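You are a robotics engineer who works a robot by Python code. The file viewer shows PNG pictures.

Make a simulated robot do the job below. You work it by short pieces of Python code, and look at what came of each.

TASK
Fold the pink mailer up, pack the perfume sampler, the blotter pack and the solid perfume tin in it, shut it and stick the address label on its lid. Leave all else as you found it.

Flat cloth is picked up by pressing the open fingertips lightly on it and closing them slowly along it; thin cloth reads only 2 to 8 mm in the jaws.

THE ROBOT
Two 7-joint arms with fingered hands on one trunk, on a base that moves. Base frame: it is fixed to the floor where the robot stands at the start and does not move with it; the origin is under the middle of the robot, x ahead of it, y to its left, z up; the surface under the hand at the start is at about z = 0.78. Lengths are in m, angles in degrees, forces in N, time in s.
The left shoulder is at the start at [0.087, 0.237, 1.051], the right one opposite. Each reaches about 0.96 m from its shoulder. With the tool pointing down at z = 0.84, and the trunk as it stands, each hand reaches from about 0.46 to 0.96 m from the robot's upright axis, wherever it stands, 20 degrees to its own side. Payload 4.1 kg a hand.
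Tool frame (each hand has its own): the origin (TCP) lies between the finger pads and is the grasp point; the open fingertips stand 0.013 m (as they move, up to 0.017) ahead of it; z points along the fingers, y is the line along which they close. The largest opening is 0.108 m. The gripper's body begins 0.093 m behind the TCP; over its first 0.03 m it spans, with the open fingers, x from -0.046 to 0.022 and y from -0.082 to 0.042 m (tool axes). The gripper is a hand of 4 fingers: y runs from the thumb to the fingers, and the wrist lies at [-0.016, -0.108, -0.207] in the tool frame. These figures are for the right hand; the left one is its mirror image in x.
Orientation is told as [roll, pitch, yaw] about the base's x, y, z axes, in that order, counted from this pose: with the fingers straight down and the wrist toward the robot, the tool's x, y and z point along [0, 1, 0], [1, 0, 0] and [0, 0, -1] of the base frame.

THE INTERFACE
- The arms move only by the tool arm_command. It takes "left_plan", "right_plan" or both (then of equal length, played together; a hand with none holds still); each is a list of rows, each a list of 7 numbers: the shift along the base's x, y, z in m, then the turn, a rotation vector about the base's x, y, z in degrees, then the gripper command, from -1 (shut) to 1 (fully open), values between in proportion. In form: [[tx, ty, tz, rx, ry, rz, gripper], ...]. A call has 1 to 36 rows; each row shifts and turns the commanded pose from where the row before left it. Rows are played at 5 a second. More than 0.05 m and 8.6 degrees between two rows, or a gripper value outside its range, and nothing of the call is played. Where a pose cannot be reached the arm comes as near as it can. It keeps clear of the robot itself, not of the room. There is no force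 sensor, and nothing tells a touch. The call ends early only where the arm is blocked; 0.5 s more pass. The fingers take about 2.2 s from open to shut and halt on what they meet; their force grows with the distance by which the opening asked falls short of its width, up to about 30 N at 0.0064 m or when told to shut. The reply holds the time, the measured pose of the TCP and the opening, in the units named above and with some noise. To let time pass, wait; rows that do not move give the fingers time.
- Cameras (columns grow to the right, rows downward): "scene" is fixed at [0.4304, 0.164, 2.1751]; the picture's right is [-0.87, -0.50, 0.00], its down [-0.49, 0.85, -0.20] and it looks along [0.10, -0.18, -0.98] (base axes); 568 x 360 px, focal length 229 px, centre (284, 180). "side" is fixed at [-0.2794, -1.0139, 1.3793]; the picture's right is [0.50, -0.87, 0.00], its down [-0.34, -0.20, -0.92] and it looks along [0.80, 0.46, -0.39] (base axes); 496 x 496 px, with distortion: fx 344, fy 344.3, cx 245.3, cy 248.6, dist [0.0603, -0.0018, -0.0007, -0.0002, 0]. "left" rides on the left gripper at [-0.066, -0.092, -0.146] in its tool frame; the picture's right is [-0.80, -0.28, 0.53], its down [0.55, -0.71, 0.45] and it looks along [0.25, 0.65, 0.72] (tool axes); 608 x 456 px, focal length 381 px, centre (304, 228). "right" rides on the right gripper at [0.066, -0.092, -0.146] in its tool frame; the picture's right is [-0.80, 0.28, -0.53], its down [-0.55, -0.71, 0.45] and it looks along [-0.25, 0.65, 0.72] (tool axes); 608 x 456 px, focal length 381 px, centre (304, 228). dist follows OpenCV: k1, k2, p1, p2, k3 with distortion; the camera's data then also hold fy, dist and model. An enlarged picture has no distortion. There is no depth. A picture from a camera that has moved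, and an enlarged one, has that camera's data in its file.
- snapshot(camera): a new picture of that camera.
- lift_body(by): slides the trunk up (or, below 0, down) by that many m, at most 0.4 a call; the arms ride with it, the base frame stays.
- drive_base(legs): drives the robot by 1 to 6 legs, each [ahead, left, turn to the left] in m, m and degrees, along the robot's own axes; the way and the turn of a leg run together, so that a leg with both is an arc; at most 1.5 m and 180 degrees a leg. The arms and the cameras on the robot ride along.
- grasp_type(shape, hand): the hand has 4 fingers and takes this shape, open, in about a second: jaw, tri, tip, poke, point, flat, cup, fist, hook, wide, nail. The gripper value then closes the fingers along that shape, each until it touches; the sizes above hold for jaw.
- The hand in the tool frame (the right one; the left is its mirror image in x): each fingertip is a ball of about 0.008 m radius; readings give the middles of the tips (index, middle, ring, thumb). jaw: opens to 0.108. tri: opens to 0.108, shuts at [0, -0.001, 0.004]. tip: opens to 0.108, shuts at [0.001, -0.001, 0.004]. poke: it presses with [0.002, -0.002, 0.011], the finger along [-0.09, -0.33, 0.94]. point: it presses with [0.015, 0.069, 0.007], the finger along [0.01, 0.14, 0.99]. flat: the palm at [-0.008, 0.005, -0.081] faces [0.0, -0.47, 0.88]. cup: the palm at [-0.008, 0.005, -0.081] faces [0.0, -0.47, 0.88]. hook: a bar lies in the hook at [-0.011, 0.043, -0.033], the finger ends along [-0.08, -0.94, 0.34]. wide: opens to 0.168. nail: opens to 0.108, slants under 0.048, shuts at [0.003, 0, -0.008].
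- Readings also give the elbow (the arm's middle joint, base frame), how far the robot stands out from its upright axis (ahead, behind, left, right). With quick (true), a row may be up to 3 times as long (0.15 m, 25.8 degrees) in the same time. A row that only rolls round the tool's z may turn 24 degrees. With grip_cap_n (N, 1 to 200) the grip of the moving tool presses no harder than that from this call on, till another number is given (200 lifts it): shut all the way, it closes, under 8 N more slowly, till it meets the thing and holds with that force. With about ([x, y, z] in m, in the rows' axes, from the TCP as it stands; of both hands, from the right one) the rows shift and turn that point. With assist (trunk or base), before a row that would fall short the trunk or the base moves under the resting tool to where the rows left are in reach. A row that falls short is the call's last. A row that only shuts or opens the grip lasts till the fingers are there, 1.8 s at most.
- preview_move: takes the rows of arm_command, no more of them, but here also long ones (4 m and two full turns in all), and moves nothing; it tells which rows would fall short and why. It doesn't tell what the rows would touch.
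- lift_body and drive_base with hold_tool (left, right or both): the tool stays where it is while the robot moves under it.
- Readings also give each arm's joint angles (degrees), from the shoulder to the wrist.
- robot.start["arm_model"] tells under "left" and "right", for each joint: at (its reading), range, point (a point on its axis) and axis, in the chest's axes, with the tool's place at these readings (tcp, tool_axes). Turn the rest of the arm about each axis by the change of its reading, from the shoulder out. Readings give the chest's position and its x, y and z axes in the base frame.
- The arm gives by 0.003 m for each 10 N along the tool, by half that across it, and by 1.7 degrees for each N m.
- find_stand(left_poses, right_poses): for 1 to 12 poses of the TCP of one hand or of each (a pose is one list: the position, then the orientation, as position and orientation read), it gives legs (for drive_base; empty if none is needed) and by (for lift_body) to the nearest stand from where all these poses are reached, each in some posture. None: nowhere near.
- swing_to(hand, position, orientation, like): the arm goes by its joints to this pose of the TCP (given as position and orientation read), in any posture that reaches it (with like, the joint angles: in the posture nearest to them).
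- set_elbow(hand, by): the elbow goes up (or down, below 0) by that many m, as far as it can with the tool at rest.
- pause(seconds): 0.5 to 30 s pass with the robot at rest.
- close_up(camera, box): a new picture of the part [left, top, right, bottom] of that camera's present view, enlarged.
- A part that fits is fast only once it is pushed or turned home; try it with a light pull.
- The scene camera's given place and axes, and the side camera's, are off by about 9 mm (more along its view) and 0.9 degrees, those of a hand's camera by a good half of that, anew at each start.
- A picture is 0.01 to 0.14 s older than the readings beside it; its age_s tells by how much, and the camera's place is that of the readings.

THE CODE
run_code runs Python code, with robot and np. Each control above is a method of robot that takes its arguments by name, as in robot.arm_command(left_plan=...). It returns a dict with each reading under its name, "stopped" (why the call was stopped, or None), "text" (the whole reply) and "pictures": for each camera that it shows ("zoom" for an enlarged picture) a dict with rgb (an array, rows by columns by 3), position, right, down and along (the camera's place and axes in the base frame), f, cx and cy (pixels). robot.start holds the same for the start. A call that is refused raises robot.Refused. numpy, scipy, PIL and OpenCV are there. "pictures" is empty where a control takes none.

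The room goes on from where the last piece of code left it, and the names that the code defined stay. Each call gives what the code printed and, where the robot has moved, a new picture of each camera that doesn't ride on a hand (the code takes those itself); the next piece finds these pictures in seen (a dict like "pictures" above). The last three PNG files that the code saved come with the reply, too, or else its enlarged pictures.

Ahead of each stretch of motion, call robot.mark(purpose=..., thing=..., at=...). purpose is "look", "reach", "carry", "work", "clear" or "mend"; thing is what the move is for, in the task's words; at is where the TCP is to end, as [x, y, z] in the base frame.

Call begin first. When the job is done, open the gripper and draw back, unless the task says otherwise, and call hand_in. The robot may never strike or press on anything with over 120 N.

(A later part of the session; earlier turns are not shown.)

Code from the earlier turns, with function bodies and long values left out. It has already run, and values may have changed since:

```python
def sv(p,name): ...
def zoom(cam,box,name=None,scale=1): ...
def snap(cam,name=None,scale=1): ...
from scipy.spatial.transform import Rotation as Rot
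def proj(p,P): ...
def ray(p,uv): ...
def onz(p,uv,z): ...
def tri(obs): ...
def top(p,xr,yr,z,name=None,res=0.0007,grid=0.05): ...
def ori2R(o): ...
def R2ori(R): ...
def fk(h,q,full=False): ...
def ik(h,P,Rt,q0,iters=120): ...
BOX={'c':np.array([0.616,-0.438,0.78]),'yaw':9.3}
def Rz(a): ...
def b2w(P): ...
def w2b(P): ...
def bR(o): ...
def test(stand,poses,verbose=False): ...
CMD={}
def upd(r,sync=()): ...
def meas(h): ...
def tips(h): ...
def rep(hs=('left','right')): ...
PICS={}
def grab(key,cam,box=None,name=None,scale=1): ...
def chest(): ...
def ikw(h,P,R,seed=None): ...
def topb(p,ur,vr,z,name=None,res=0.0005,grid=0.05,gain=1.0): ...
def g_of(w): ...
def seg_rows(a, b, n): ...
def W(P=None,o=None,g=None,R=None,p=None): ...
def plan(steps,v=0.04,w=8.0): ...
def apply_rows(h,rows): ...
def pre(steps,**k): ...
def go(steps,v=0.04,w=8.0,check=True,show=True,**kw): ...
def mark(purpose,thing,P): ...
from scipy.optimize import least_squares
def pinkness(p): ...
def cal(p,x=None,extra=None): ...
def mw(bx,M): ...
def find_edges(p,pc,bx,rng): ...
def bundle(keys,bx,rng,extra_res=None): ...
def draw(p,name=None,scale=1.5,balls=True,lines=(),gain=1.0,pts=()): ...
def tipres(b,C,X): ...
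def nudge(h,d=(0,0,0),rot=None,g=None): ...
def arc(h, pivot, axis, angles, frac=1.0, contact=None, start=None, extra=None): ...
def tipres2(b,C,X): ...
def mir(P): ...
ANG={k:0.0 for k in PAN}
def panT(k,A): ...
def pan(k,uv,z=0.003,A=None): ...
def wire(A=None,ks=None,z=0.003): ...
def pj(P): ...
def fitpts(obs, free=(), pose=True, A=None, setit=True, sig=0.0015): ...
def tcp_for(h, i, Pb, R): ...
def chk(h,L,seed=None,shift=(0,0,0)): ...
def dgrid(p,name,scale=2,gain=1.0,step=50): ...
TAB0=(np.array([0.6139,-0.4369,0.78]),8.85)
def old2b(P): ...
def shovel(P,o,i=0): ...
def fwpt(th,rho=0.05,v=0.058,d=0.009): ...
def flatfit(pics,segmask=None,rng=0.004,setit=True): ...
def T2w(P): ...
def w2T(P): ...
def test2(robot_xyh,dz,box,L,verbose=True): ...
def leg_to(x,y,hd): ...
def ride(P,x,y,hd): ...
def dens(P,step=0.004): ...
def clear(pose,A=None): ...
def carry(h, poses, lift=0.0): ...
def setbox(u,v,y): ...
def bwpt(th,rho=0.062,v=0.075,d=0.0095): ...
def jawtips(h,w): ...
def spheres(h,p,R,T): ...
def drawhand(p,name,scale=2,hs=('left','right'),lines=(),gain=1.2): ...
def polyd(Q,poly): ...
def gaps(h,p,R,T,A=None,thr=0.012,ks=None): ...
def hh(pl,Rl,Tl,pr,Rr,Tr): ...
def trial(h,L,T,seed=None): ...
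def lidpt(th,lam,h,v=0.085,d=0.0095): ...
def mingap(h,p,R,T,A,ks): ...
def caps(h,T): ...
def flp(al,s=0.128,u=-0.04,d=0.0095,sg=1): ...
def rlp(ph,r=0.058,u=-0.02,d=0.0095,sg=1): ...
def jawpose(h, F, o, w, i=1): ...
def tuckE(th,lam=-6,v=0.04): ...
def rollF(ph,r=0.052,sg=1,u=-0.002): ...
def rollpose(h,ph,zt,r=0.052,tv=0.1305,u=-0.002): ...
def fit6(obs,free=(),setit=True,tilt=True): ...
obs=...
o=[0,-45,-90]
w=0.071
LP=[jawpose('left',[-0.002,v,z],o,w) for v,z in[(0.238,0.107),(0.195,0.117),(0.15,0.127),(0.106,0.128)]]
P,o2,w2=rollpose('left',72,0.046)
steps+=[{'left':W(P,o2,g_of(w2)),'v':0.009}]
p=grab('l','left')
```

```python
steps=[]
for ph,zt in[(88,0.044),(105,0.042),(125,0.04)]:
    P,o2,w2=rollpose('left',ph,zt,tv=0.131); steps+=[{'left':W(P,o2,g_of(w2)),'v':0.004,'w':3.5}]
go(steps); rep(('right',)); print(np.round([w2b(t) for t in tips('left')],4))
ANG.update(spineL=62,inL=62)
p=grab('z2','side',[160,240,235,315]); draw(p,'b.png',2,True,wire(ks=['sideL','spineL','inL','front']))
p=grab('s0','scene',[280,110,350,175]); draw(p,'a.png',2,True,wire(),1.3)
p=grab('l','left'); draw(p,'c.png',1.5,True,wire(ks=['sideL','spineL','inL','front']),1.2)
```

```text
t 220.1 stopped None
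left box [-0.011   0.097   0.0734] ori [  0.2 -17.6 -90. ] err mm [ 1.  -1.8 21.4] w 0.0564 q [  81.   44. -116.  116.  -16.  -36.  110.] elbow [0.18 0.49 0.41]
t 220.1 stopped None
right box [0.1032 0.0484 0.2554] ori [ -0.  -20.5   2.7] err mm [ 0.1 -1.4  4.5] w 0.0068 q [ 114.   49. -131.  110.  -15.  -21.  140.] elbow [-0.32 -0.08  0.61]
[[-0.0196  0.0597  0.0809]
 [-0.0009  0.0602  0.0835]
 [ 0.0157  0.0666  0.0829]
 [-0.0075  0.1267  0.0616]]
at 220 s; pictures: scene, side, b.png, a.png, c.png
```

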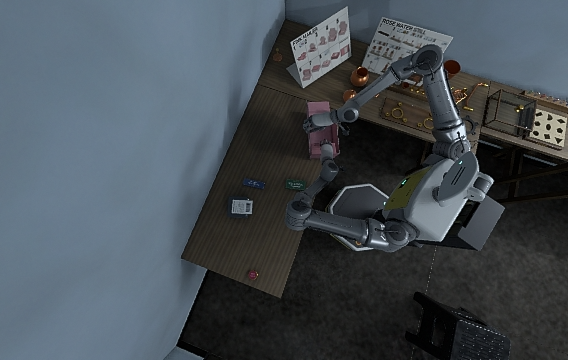

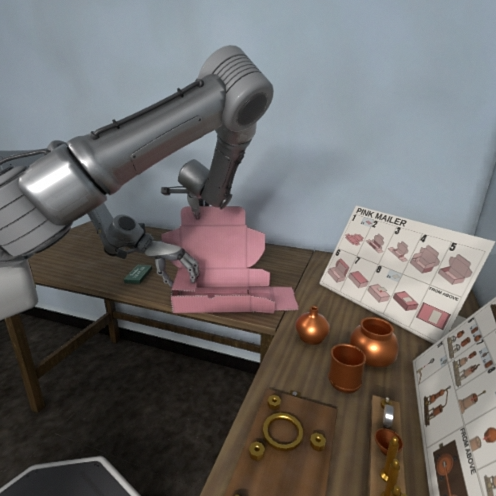

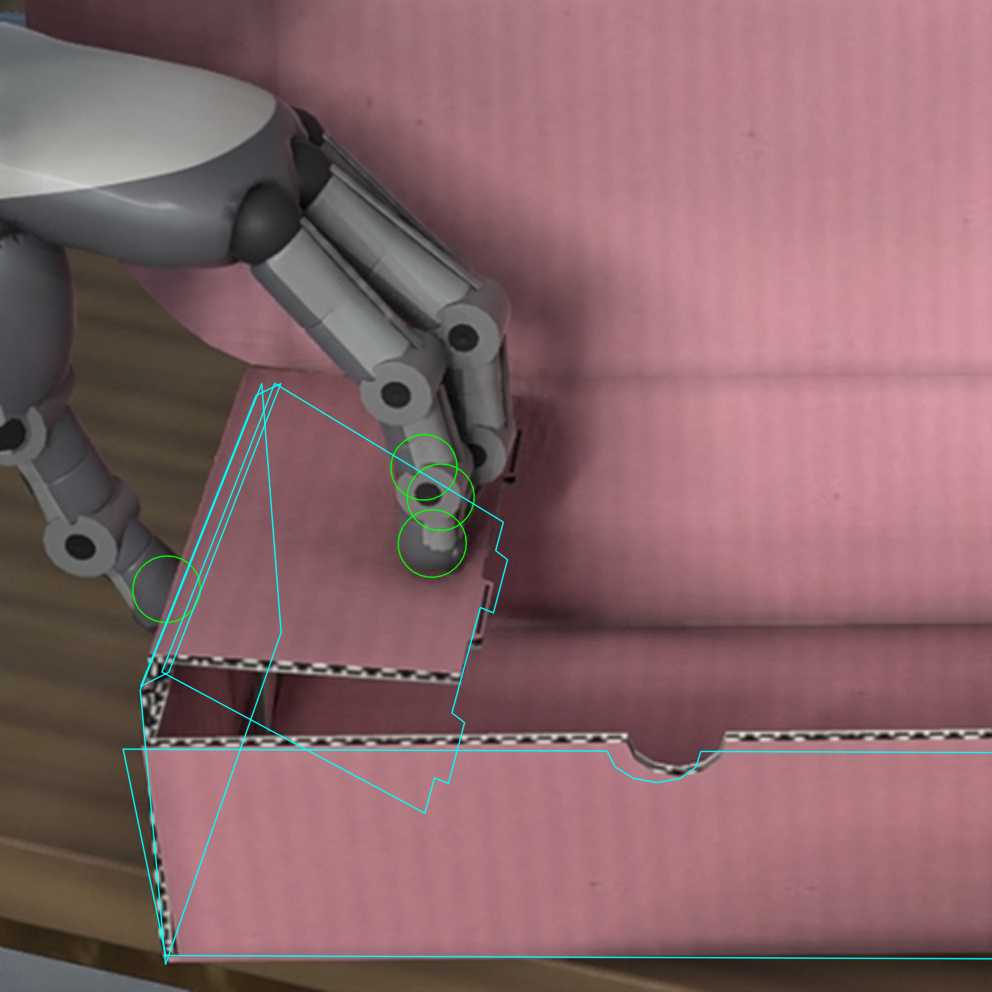

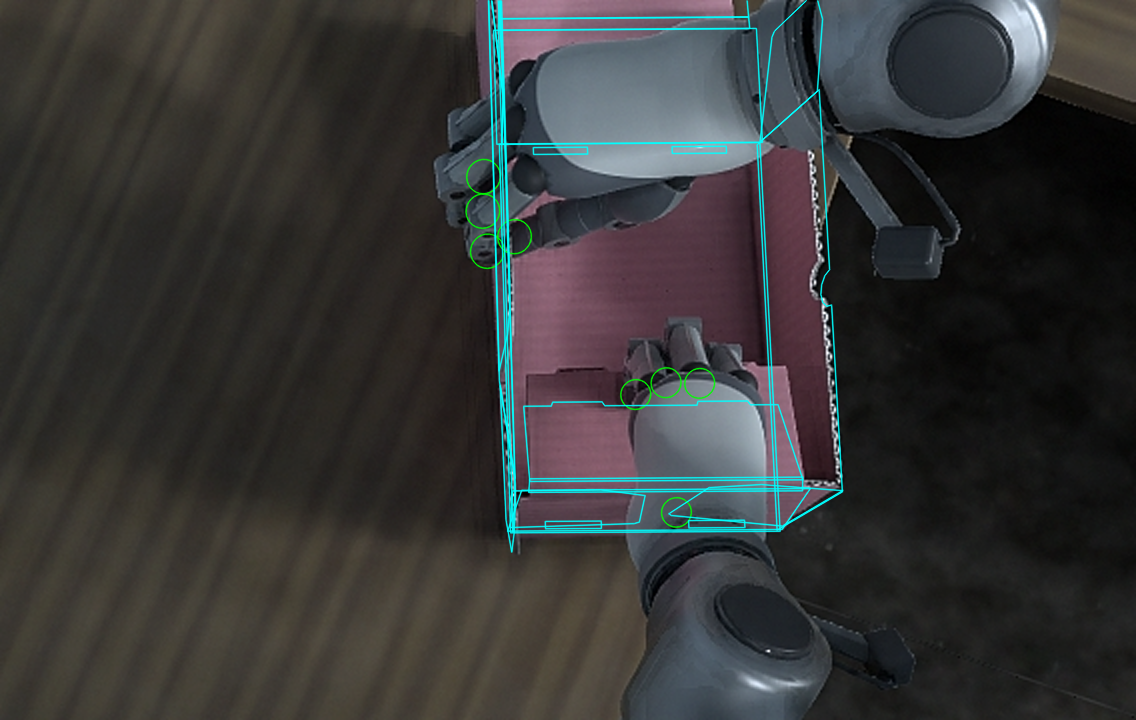

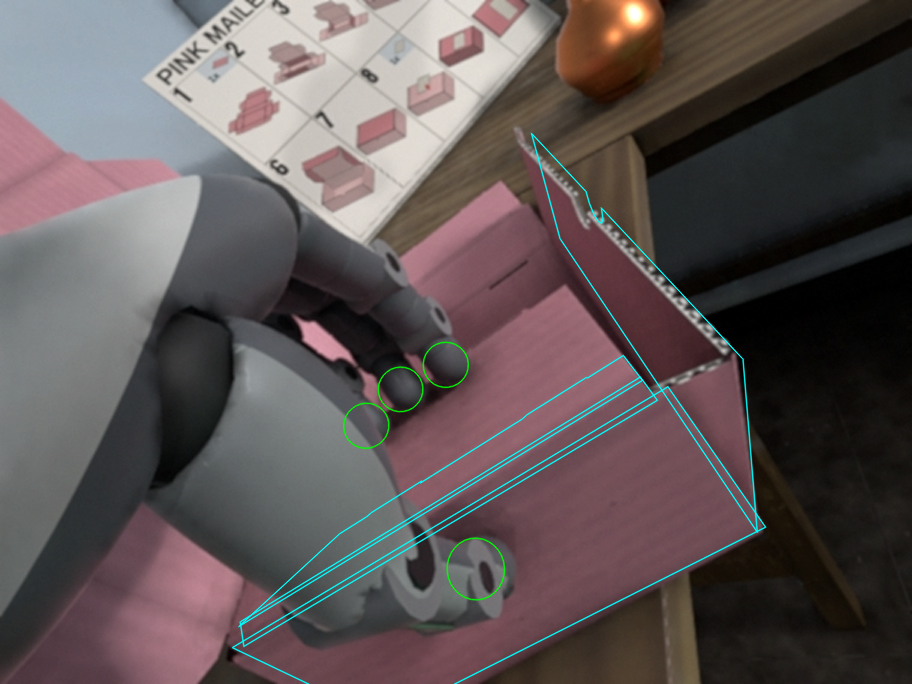

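```python
def FT(h,F,T,roll=0,i=1):
    F=np.array(F,float);T=np.array(T,float); d=F-T
    def r(x): t=jawtips(h,x[2]); return ori2R([roll,x[0],x[1]])@(t[i]-t[3])-d
    x=least_squares(r,[-np.degrees(np.arctan2(d[2],np.hypot(d[0],d[1]))),np.degrees(np.arctan2(d[1],d[0])),np.linalg.norm(d)-0.016],x_scale=[10,10,0.01]).x
    o=[roll,float(x[0]),float(x[1])]; return jawpose(h,F,o,x[2],i),o,float(x[2])
K_=[([-0.002,0.064,0.095],[-0.008,0.133,0.058]),([-0.02,0.068,0.096],[-0.05,0.138,0.058]),([-0.033,0.07,0.096],[-0.098,0.138,0.058]),([-0.035,0.07,0.096],[-0.116,0.12,0.057]),([-0.035,0.07,0.096],[-0.114,0.102,0.056])]
KP=[FT('left',F,T) for F,T in K_]
A={'sideL':90,'spineL':10,'inL':76,'front':73.5}
for P,o,w in KP: print(round(w,3),end=' '); trial('left',[(P,o,A)],jawtips('left',w))
steps=[{'left':W(KP[0][0],KP[0][1],g_of(KP[0][2])),'n':3}]+[{'left':W(P,o,g_of(w)),'v':0.012,'w':7} for P,o,w in KP[1:]]
if pre(steps):
    mark('mend','front wall of the pink mailer',KP[-1][0]); go(steps); rep(('right',)); print(np.round([w2b(t) for t in tips('left')],4))
    ANG.update(A)
    p=grab('z2','side',[160,240,235,315]); draw(p,'b.png',2,True,wire(ks=['sideL','spineL','inL','front']))
    p=grab('s0','scene',[280,110,350,175]); draw(p,'a.png',2,True,wire(),1.3)
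    p=grab('l','left'); draw(p,'c.png',1.5,True,wire(ks=['sideL','spineL','inL','front']),1.2)
```

```text
0.062 [-0.012  0.1    0.079] [  0. -29. -90.] q [ 47  45 -82 117 -13 -33  75] mg 26 el [0.14 0.6  0.24] {'feL': 'th 8', 'sideL': 'th 4', 'spineL': 'th 12', 'inL': 'f0 -0'}
0.069 [-0.042  0.102  0.08 ] [  0. -28. -71.] q [ 37  33 -76 123 -16 -64  71] mg 20 el [0.08 0.57 0.15] {'feL': 'th 10', 'sideL': 'th 9', 'inL': 'f0 0'}
0.086 [-0.072  0.1    0.08 ] [  0. -23. -49.] q [ 22   8 -66 118 -30 -89  59] mg 25 el [-0.07  0.52  0.06] {'front': 'th 11', 'feL': 'th 11', 'inL': 'f0 0'}
0.087 [-0.081  0.089  0.079] [  0. -23. -34.] q [ 14  -6 -62 108 -46 -92  58] mg 17 el [-0.17  0.48  0.05] {'inL': 'f0 -0'}
0.078 [-0.079  0.08   0.079] [  0. -26. -26.] q [  87    6 -113  117   33 -114  151] mg 1 !! el [0.04 0.29 0.37] {'front': 'th 11', 'inL': 'f0 -0'}
15 rows; every row is in reach
t 224.4 stopped None
left box [-0.0784  0.0814  0.0803] ori [  0.1 -26.5 -25.5] err mm [0.7 1.4 1.6] w 0.0772 q [  88.    6. -114.  118.   34. -116.  153.] elbow [0.04 0.28 0.38]
t 224.4 stopped None
right box [0.1036 0.0485 0.2551] ori [ -0.1 -20.4   2.8] err mm [ 0.5 -1.2  4.2] w 0.0068 q [ 115.   50. -131.  110.  -15.  -21.  140.] elbow [-0.32 -0.08  0.61]
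[[-0.0419  0.0542  0.0984]
 [-0.035   0.0721  0.0977]
 [-0.0287  0.0871  0.1004]
 [-0.1134  0.1037  0.0558]]
at 224 s; pictures: scene, side, b.png, a.png, c.png
```

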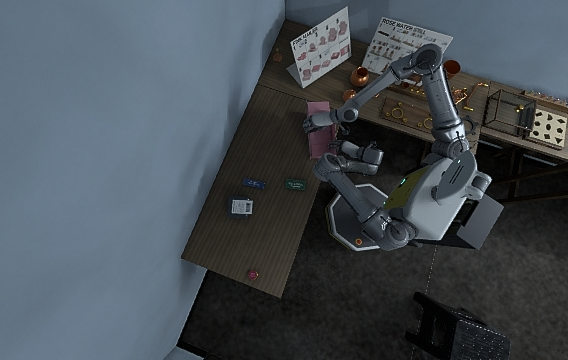

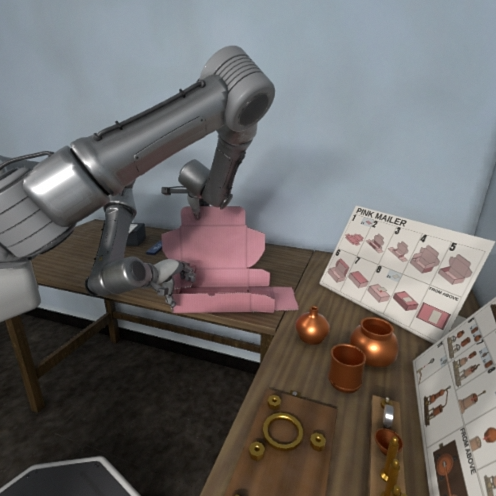

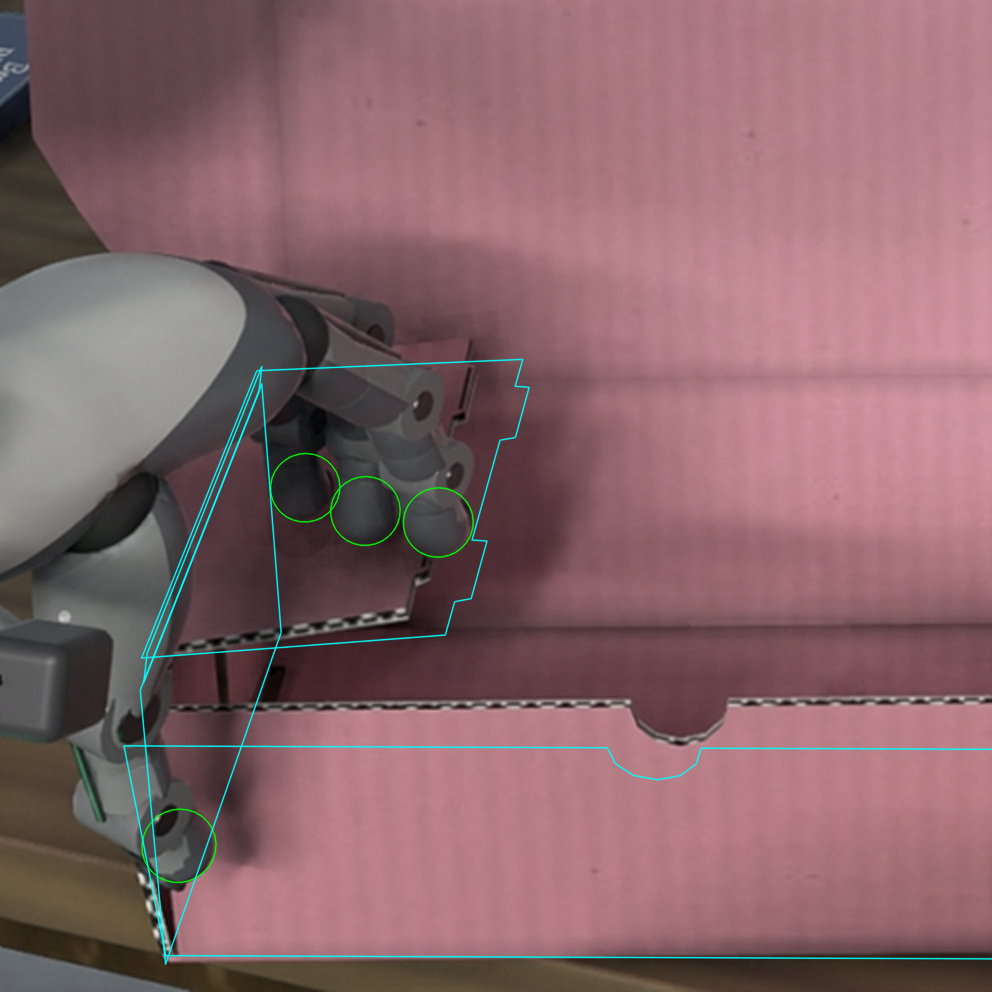

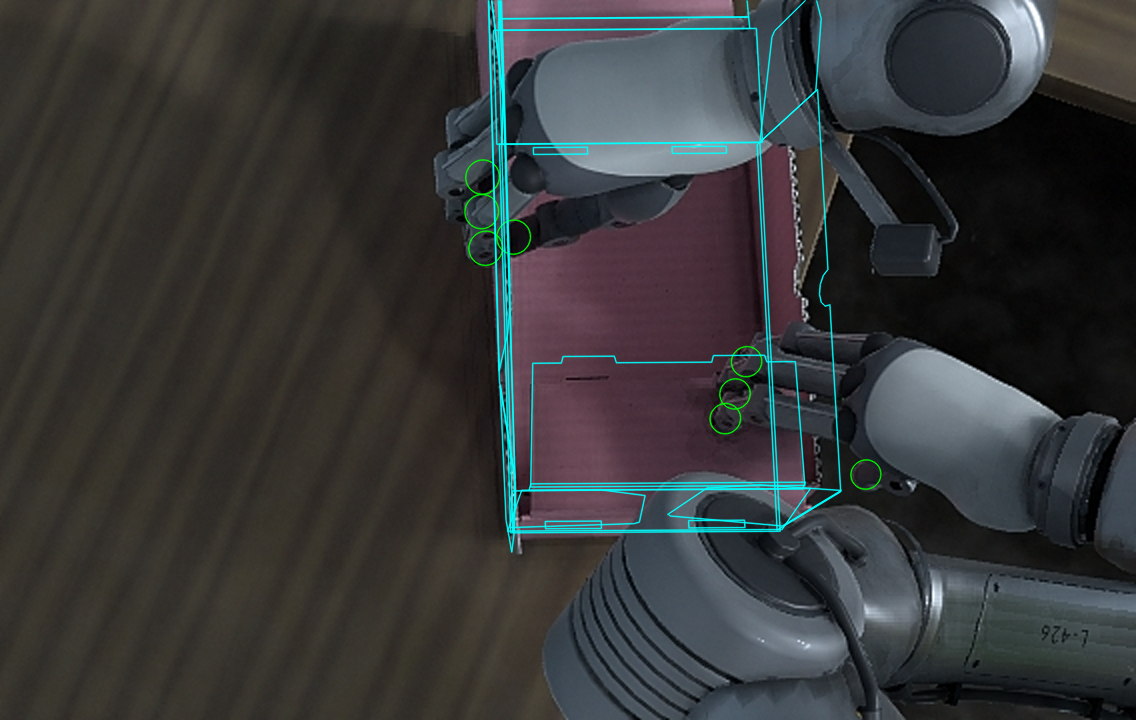

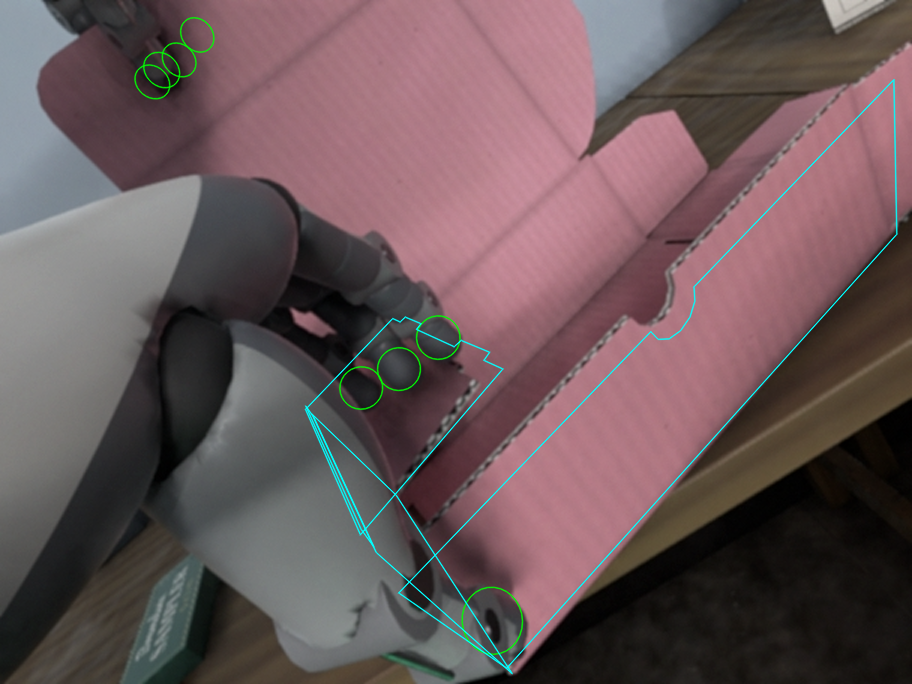

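```python
obs=[('z2','front',(-0.1488,0.0105),0.0015,(632,703),2),('z2','front',(-0.1488,-0.0105),0.0015,(727,702),2),('z2','inL',(-0.0716,0.2703),0.0015,(408,612),2),('z2','inL',(0.0716,0.2703),0.0,(472,340),2),('z2','floor',(-0.0766,0.119),0.0,(176,961),2),('z2','floor',(0.057,0.1155),0.003,(280,668),2),
('l','front',(-0.1488,0.0105),0.0015,(624,319),1.5),('l','front',(-0.1488,-0.0105),0.0015,(669,273),1.5),('l','inL',(-0.0716,0.2703),0.0015,(473,381),1.5),('l','beR',(0.131,-0.1918),0.003,(674,112),1.5),('l','beR',(0.081,-0.1918),0.003,(707,166),1.5),('l','floor',(0.057,-0.1155),0.003,(666,241),1.5),('l','back',(0.1492,-0.119),0.003,(590,157),1.5),('l','dustR',(0.216,-0.1732),0.003,(593,62),1.5),
('s0','inL',(0.041,0.2703),0.0,(587,378),2)]
x=fit6(obs,free=('back','lid','front','sideL','inL'),tilt=False)
p=grab('z1','side',[120,170,300,330]); draw(p,'b.png',2,True,wire())
p=grab('r','right'); draw(p,'c.png',1.5,False,wire(),1.2)
```

```text
shift mm [ 4.9 -0.7 -0. ] yaw 1.70 roll 0.00 pitch 0.00 {'back': 97.5, 'lid': -57.1, 'front': 82.9, 'sideL': 82.1, 'inL': 81.8} rms 3.4 max 13.6 at 13
at 224 s; pictures: b.png, c.png
```

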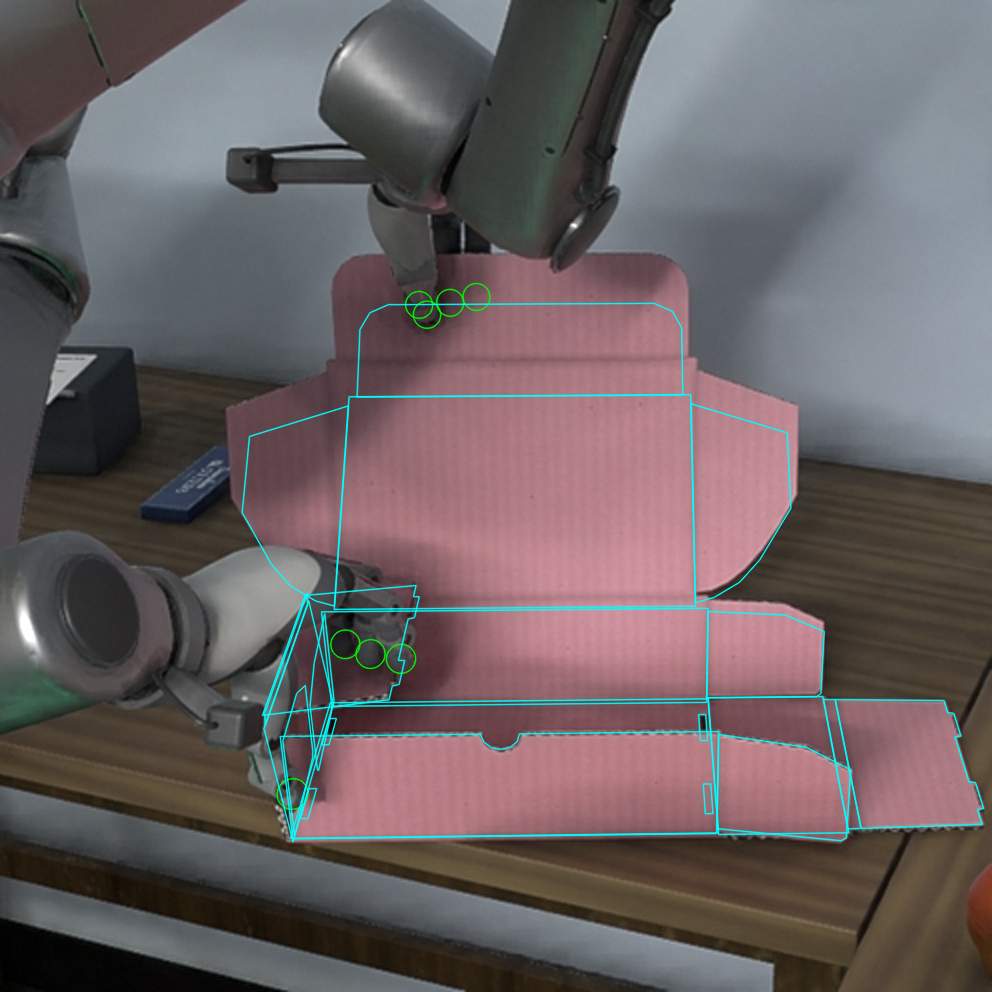

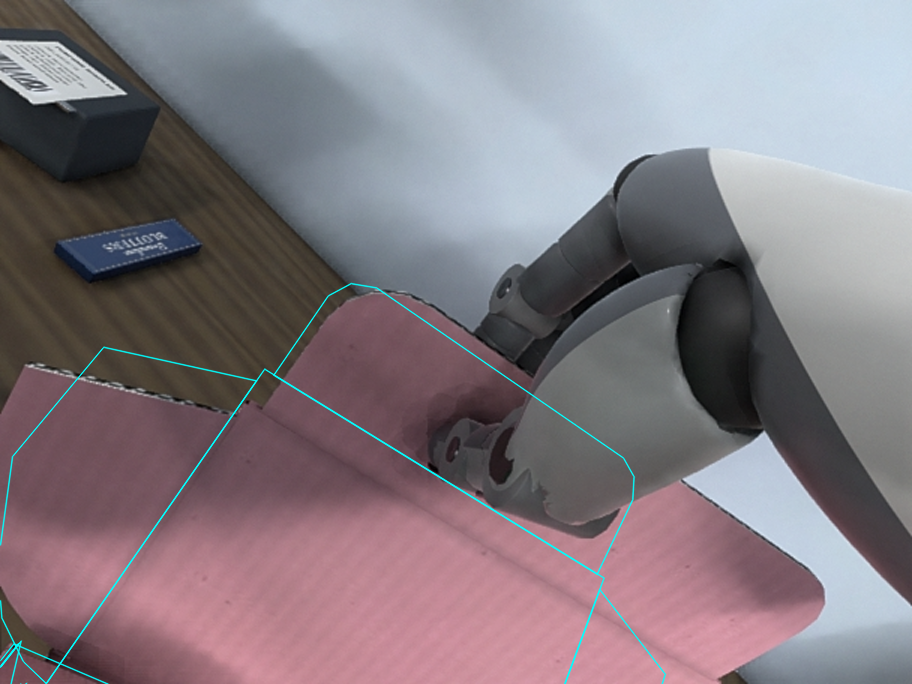

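```python
ANG.update(back=85,lid=-3)
obs2=[o_ for i,o_ in enumerate(obs) if i!=13]+[('z1','dustL',(0.2705,0.1732),0.003,(226,408),2),('z1','dustR',(0.2705,-0.1732),0.003,(798,407),2),('z1','lid',(0.2993,-0.1112),0.003,(696,359),2),('z1','inR',(-0.0716,-0.2703),0.003,(977,826),2),('z1','inR',(0.0716,-0.2703),0.003,(942,700),2),('z1','beR',(0.131,-0.1918),0.003,(824,623),2),('r','dustL',(0.2705,0.1732),0.003,(25,367),1.5),('r','lid',(0.2993,0.1112),0.003,(245,403),1.5)]
x=fit6(obs2,free=('back','lid','front','sideL','inL'),tilt=False); rep(); print(np.round([w2b(t) for t in tips('left')],4))
draw(PICS['z1'],'b.png',2,True,wire()); draw(PICS['l'],'c.png',1.5,True,wire())
```

```text
shift mm [-0.5 -0.3 -0. ] yaw -0.10 roll 0.00 pitch 0.00 {'back': 86.0, 'lid': -3.8, 'front': 83.3, 'sideL': 81.9, 'inL': 81.8} rms 1.2 max 3.2 at 17
t 224.4 stopped None
left box [-0.0805  0.0847  0.0803] ori [  0.1 -26.5 -27.1] err mm [0.7 1.4 1.6] w 0.0772 q [  88.    6. -114.  118.   34. -116.  153.] elbow [0.04 0.28 0.38]
right box [0.1005 0.0468 0.2551] ori [ -0.1 -20.4   1.2] err mm [ 0.5 -1.3  4.2] w 0.0068 q [ 115.   50. -131.  110.  -15.  -21.  140.] elbow [-0.33 -0.07  0.61]
[[-0.0447  0.0564  0.0984]
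 [-0.0373  0.0742  0.0977]
 [-0.0306  0.0889  0.1004]
 [-0.1148  0.108   0.0558]]
at 224 s; pictures: b.png, c.png
```

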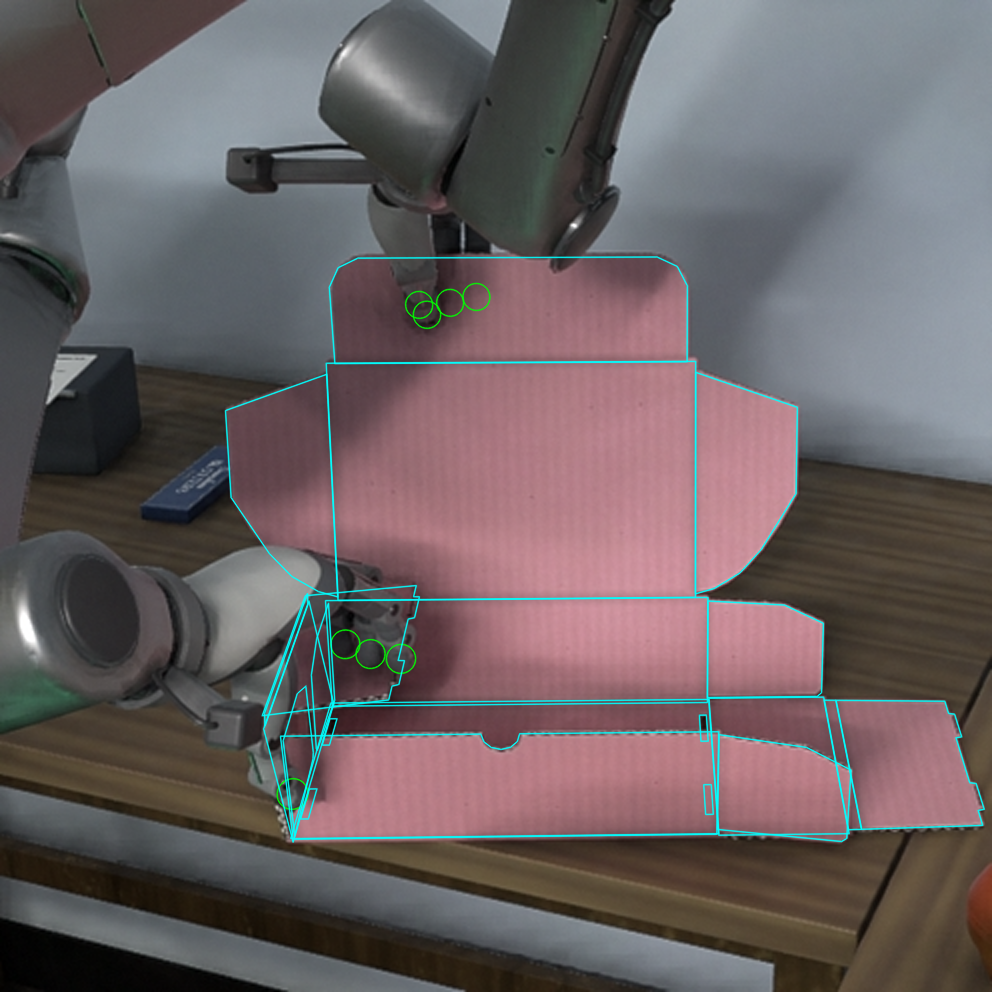

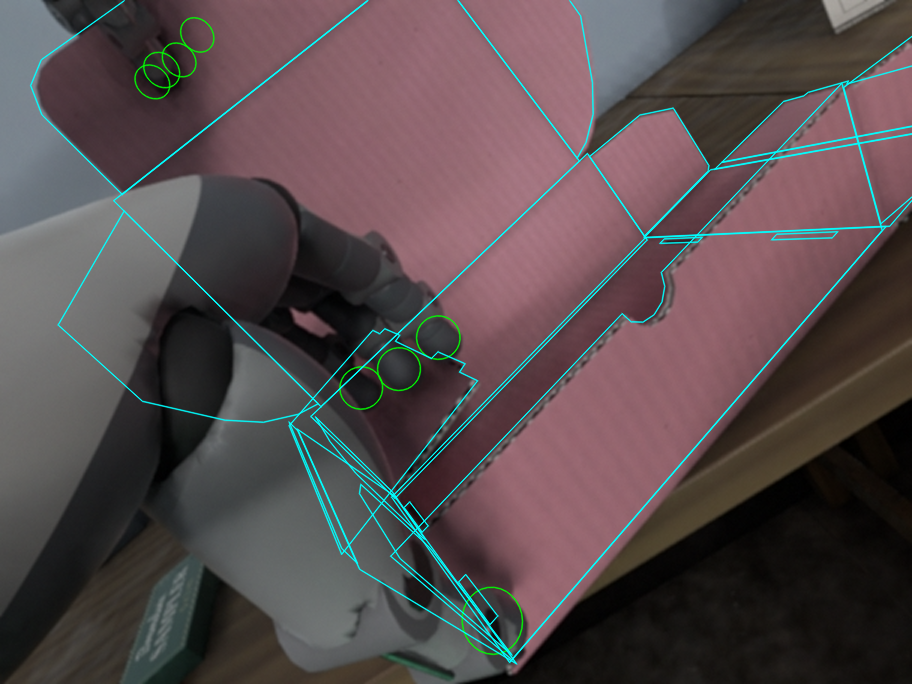

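```python
def err(h): return (meas(h)[0]-CMD[h]['p'])@Rz(BOX['yaw'])*1000
K_=[([-0.034,0.076,0.095],[-0.114,0.127,0.056]),([-0.028,0.074,0.093],[-0.092,0.145,0.055]),([-0.015,0.07,0.092],[-0.048,0.144,0.052]),([-0.002,0.066,0.091],[-0.007,0.133,0.047]),([-0.002,0.065,0.083],[-0.007,0.1315,0.044])]
KP=[FT('left',F,T) for F,T in K_]
steps=[{'left':W(P,o,g_of(w)),'v':0.012,'w':7} for P,o,w in KP[:-1]]+[{'left':W(KP[-1][0],KP[-1][1],g_of(KP[-1][2])),'n':2}]
if pre(steps):
    mark('work','left inner side panel of the pink mailer',KP[-1][0]); go(steps); rep(('right',)); print(np.round([w2b(t) for t in tips('left')],4))
    ANG.update(sideL=90,spineL=15,inL=82)
    p=grab('z2','side',[160,240,235,315]); draw(p,'b.png',2,True,wire(ks=['sideL','spineL','inL','front']))
    p=grab('l','left'); draw(p,'c.png',1.5,True,wire(ks=['sideL','spineL','inL','front']),1.2)
```

```text
14 rows; every row is in reach
t 227.7 stopped None
left box [-0.0115  0.1016  0.0674] ori [ -0.2 -31.8 -91.2] err mm [-0.3  1.5  1.2] w 0.0623 q [  79.   43. -122.  111.  -47.  -44.  136.] elbow [0.19 0.49 0.39]
t 227.7 stopped None
right box [0.1009 0.047  0.256 ] ori [ -0.1 -20.4   1.2] err mm [ 0.9 -1.   5.1] w 0.0067 q [ 114.   50. -131.  110.  -15.  -21.  140.] elbow [-0.33 -0.08  0.61]
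[[-0.0211  0.0671  0.084 ]
 [-0.002   0.0663  0.085 ]
 [ 0.0152  0.0677  0.0869]
 [-0.0072  0.1319  0.0444]]
at 228 s; pictures: scene, side, b.png, c.png
```

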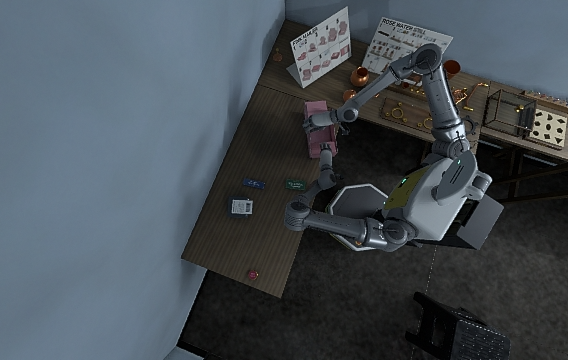

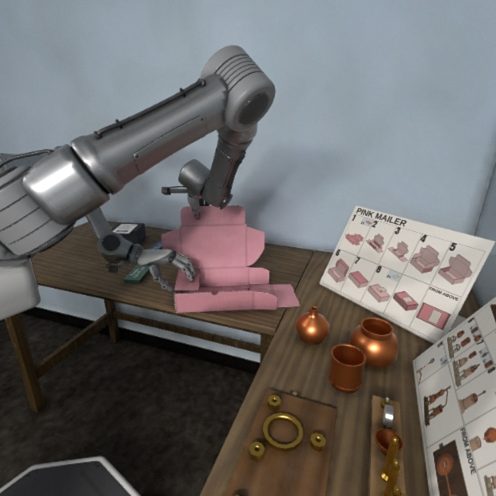

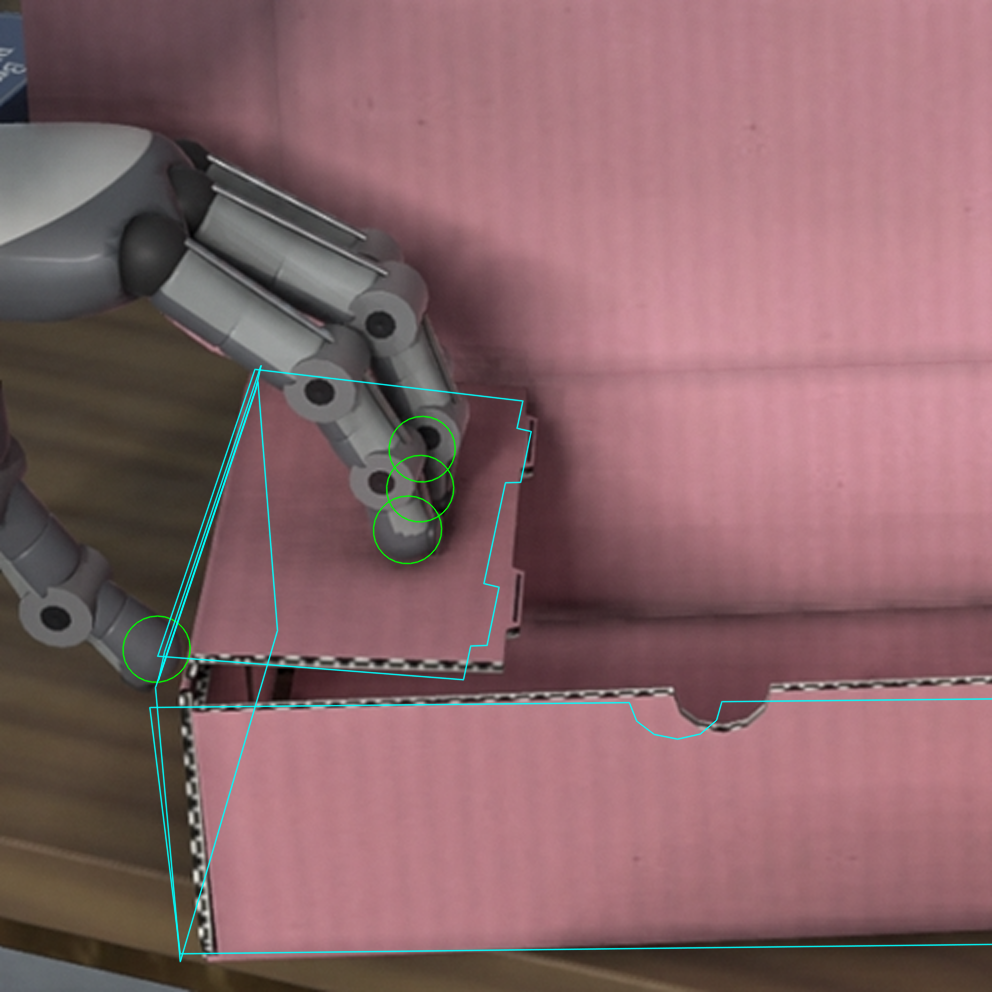

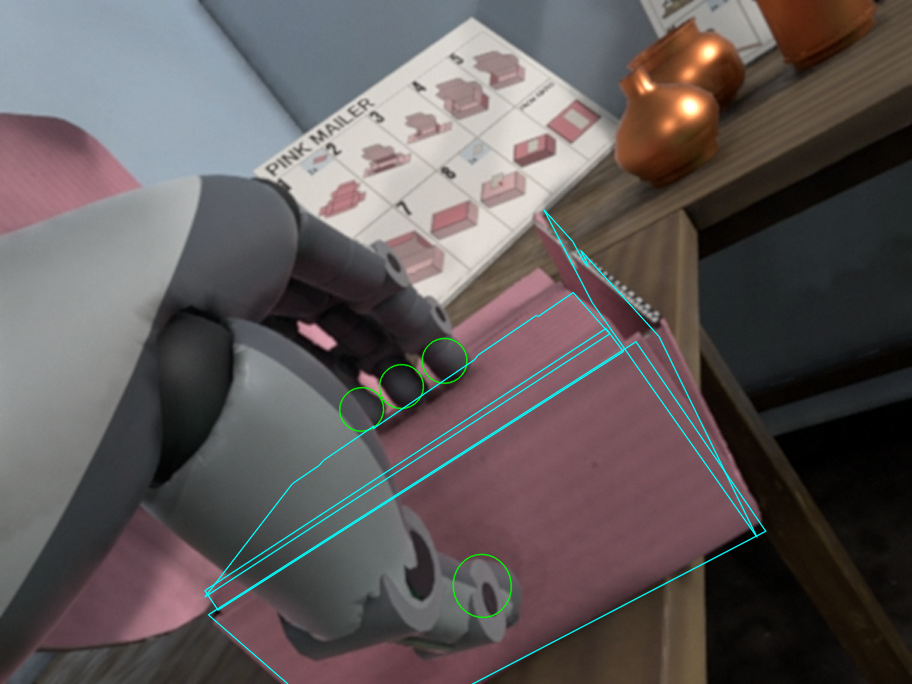

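```python
p=grab('s0','scene',[245,95,375,183]); draw(p,'a.png',2,True,(),1.3)
p=grab('s1','side',[120,170,300,330]); draw(p,'b.png',2,True)
```

```text
at 228 s; pictures: a.png, b.png
```

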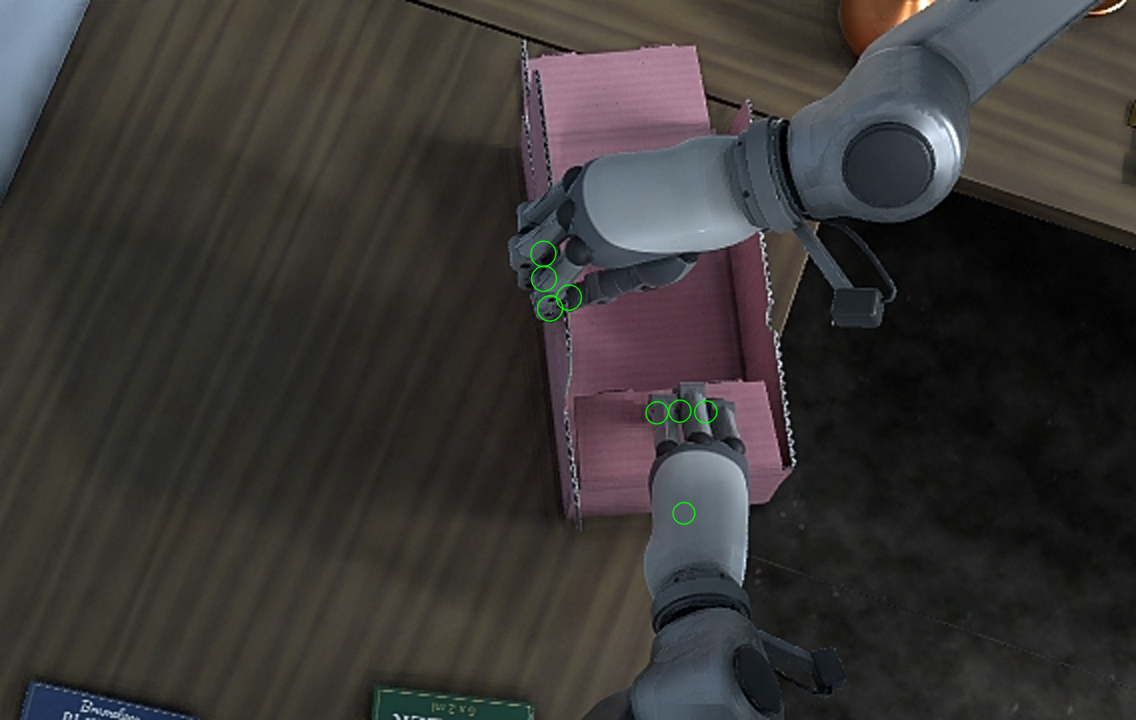

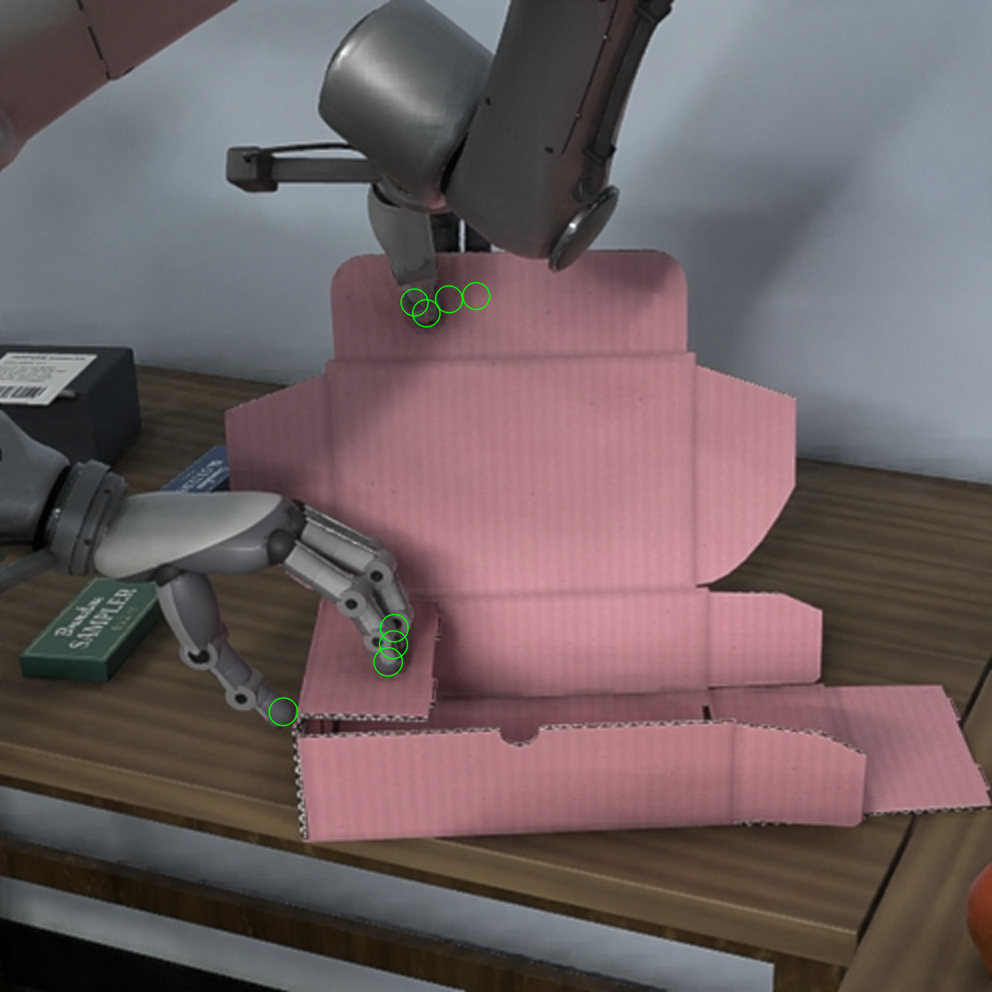

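```python
obs=[('s1','dustL',(0.2705,0.1732),0.003,(225,412),2),('s1','dustR',(0.2705,-0.1732),0.003,(796,399),2),('s1','lid',(0.2993,-0.1112),0.003,(694,353),2),('s1','lid',(0.2993,0.1112),0.003,(327,361),2),('s1','inR',(-0.0716,-0.2703),0.003,(990,805),2),('s1','inR',(0.0716,-0.2703),0.003,(944,686),2),('s1','beR',(0.131,-0.1918),0.003,(821,612),2),('s1','back',(0.1492,-0.119),0.003,(708,588),2),
('z2','front',(-0.1488,0.0105),0.0015,(674,690),2),('z2','front',(-0.1488,-0.0105),0.0015,(770,688),2),('z2','inL',(-0.0716,0.2703),0.0015,(503,666),2),('z2','inL',(0.0716,0.2703),0.0,(527,389),2),('z2','floor',(-0.0766,0.119),0.0,(216,959),2),('z2','sideL',(-0.0785,0.1935),0.0015,(186,690),2),
('s0','inR',(-0.0716,-0.2703),0.003,(696,46),2),('s0','dustR',(0.2705,-0.1732),0.0015,(524,40),2),('s0','front',(-0.1488,0.119),0.0015,(793,465),2),('s0','inL',(-0.0716,0.2703),0.0,(764,383),2),('s0','inL',(0.0716,0.2703),0.0,(575,397),2),('s0','feR',(-0.131,-0.1918),0.0015,(749,101),2),('s0','dustL',(0.216,0.1732),0.0015,(580,530),2)]
x=fit6(obs,free=('back','lid','front','sideL','inL','feR')); rep(); print(np.round([w2b(t) for t in tips('left')],4)); print('boxT',w2T(BOX['c']),BOX['yaw']-TAB0[1])
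draw(PICS['z2'],'b.png',2,True,wire(ks=['sideL','spineL','inL','front','floor'])); draw(PICS['l'],'c.png',1.5,True,wire(ks=['sideL','spineL','inL','front']))
```

```text
shift mm [ 5.5 -5.   1.1] yaw 3.05 roll 0.15 pitch -0.34 {'back': 87.4, 'lid': -5.1, 'front': 84.5, 'sideL': 89.3, 'inL': 84.2, 'feR': -10.4} rms 0.7 max 1.8 at 16
t 227.7 stopped None
left box [-0.0113  0.1073  0.0674] ori [ -0.2 -31.8 -94.3] err mm [-0.2  1.5  1.2] w 0.0623 q [  79.   43. -122.  111.  -47.  -44.  136.] elbow [0.21 0.49 0.39]
right box [0.0981 0.0468 0.256 ] ori [ -0.1 -20.4  -1.9] err mm [ 0.8 -1.1  5.1] w 0.0067 q [ 114.   50. -131.  110.  -15.  -21.  140.] elbow [-0.34 -0.05  0.61]
[[-0.0226  0.0734  0.084 ]
 [-0.0036  0.0716  0.085 ]
 [ 0.0136  0.072   0.0869]
 [-0.0053  0.1373  0.0444]]
boxT [-0.09    0.0147  0.    ] 26.125428088958657
at 228 s; pictures: b.png, c.png
```

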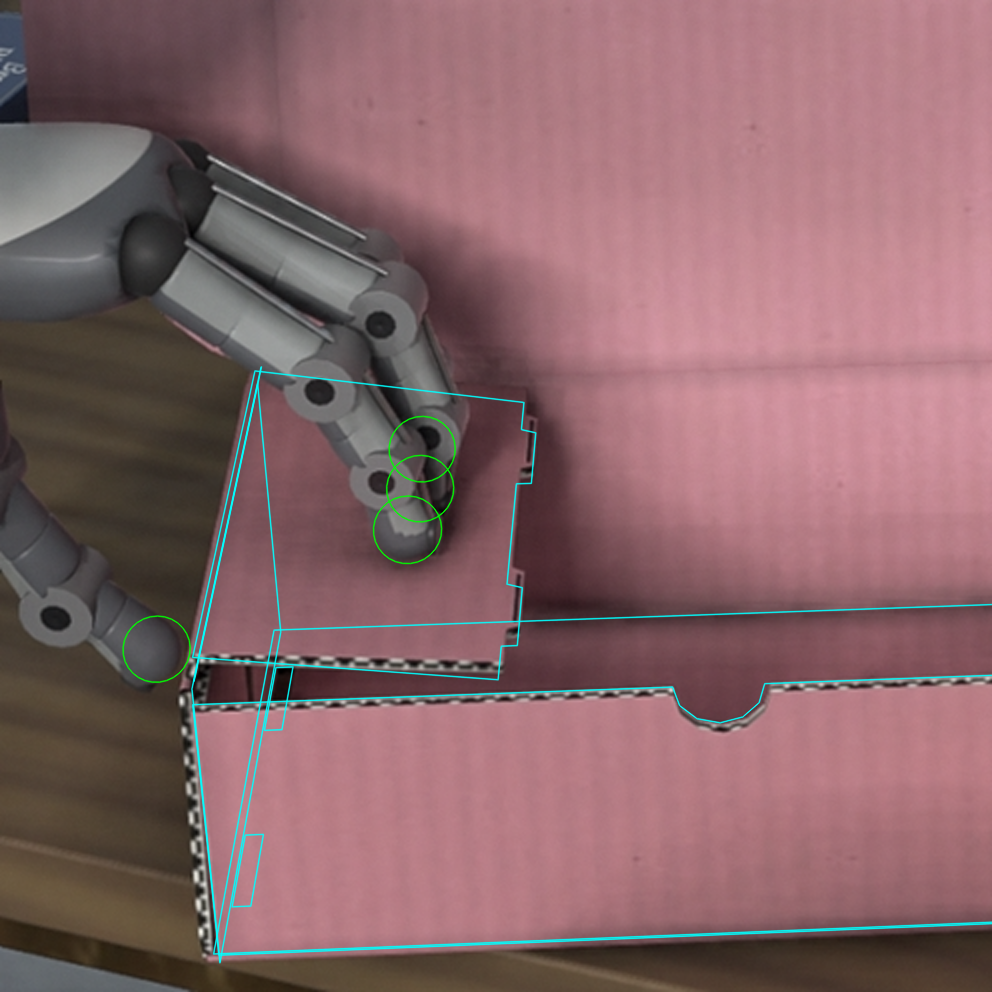

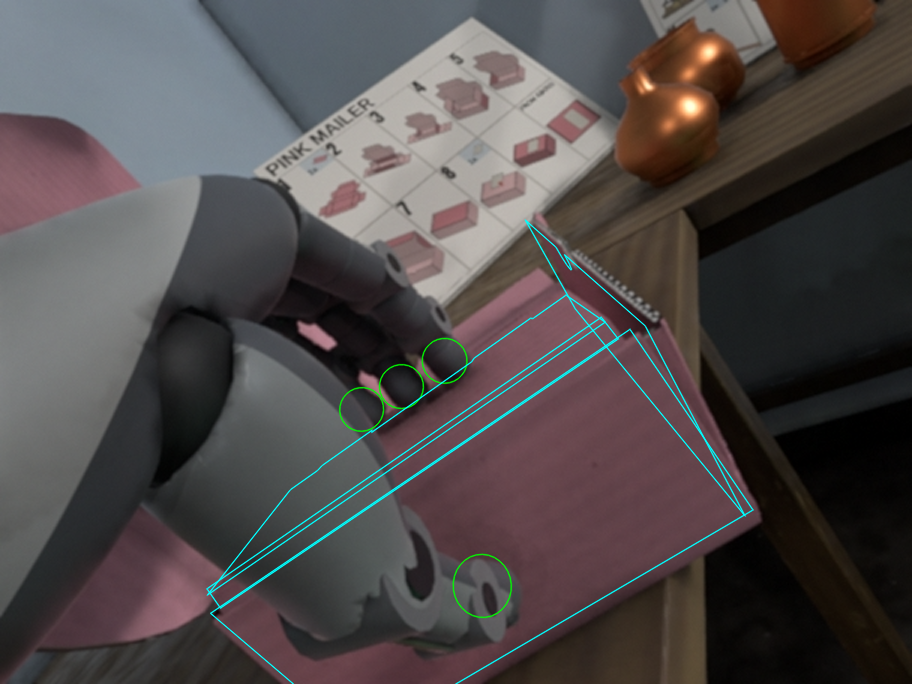

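```python
K_=[([-0.002,0.067,0.076],[-0.007,0.133,0.043]),([-0.002,0.066,0.066],[-0.007,0.1315,0.041]),([-0.002,0.068,0.055],[-0.007,0.1315,0.039])]
for F,T in K_:
    P,o,w=FT('left',F,T); go([{'left':W(P,o,g_of(w)),'n':2}])
    if err('left')[2]>4.5: print('resists'); break
print(np.round([w2b(t) for t in tips('left')],4))
p=grab('z2','side',[160,240,235,315]); draw(p,'b.png',2,True,wire(ks=['sideL','front']))
p=grab('z3','side',[165,278,190,303],'a.png',2)
```

```text
t 228.6 stopped None
left box [-0.01    0.102   0.0625] ori [ -0.3 -28.  -91.2] err mm [1.1 0.3 0.2] w 0.0572 q [  82.   41. -124.  112.  -38.  -46.  132.] elbow [0.21 0.47 0.4 ]
t 229.5 stopped None
left box [-0.009   0.102   0.0586] ori [  0.  -22.4 -91.4] err mm [1.9 1.8 2.1] w 0.0531 q [  85.   40. -125.  113.  -30.  -43.  130.] elbow [0.2  0.46 0.42]
t 230.4 stopped None
left box [-0.0091  0.1023  0.05  ] ori [ -0.3 -15.8 -91.6] err mm [ 1.7  1.4 -0.2] w 0.046 q [  89.   38. -128.  113.  -22.  -38.  128.] elbow [0.19 0.44 0.45]
[[-0.0192  0.071   0.0546]
 [-0.0001  0.0703  0.0547]
 [ 0.0171  0.0726  0.0573]
 [-0.0062  0.1294  0.0399]]
at 231 s; pictures: scene, side, b.png, a.png
```

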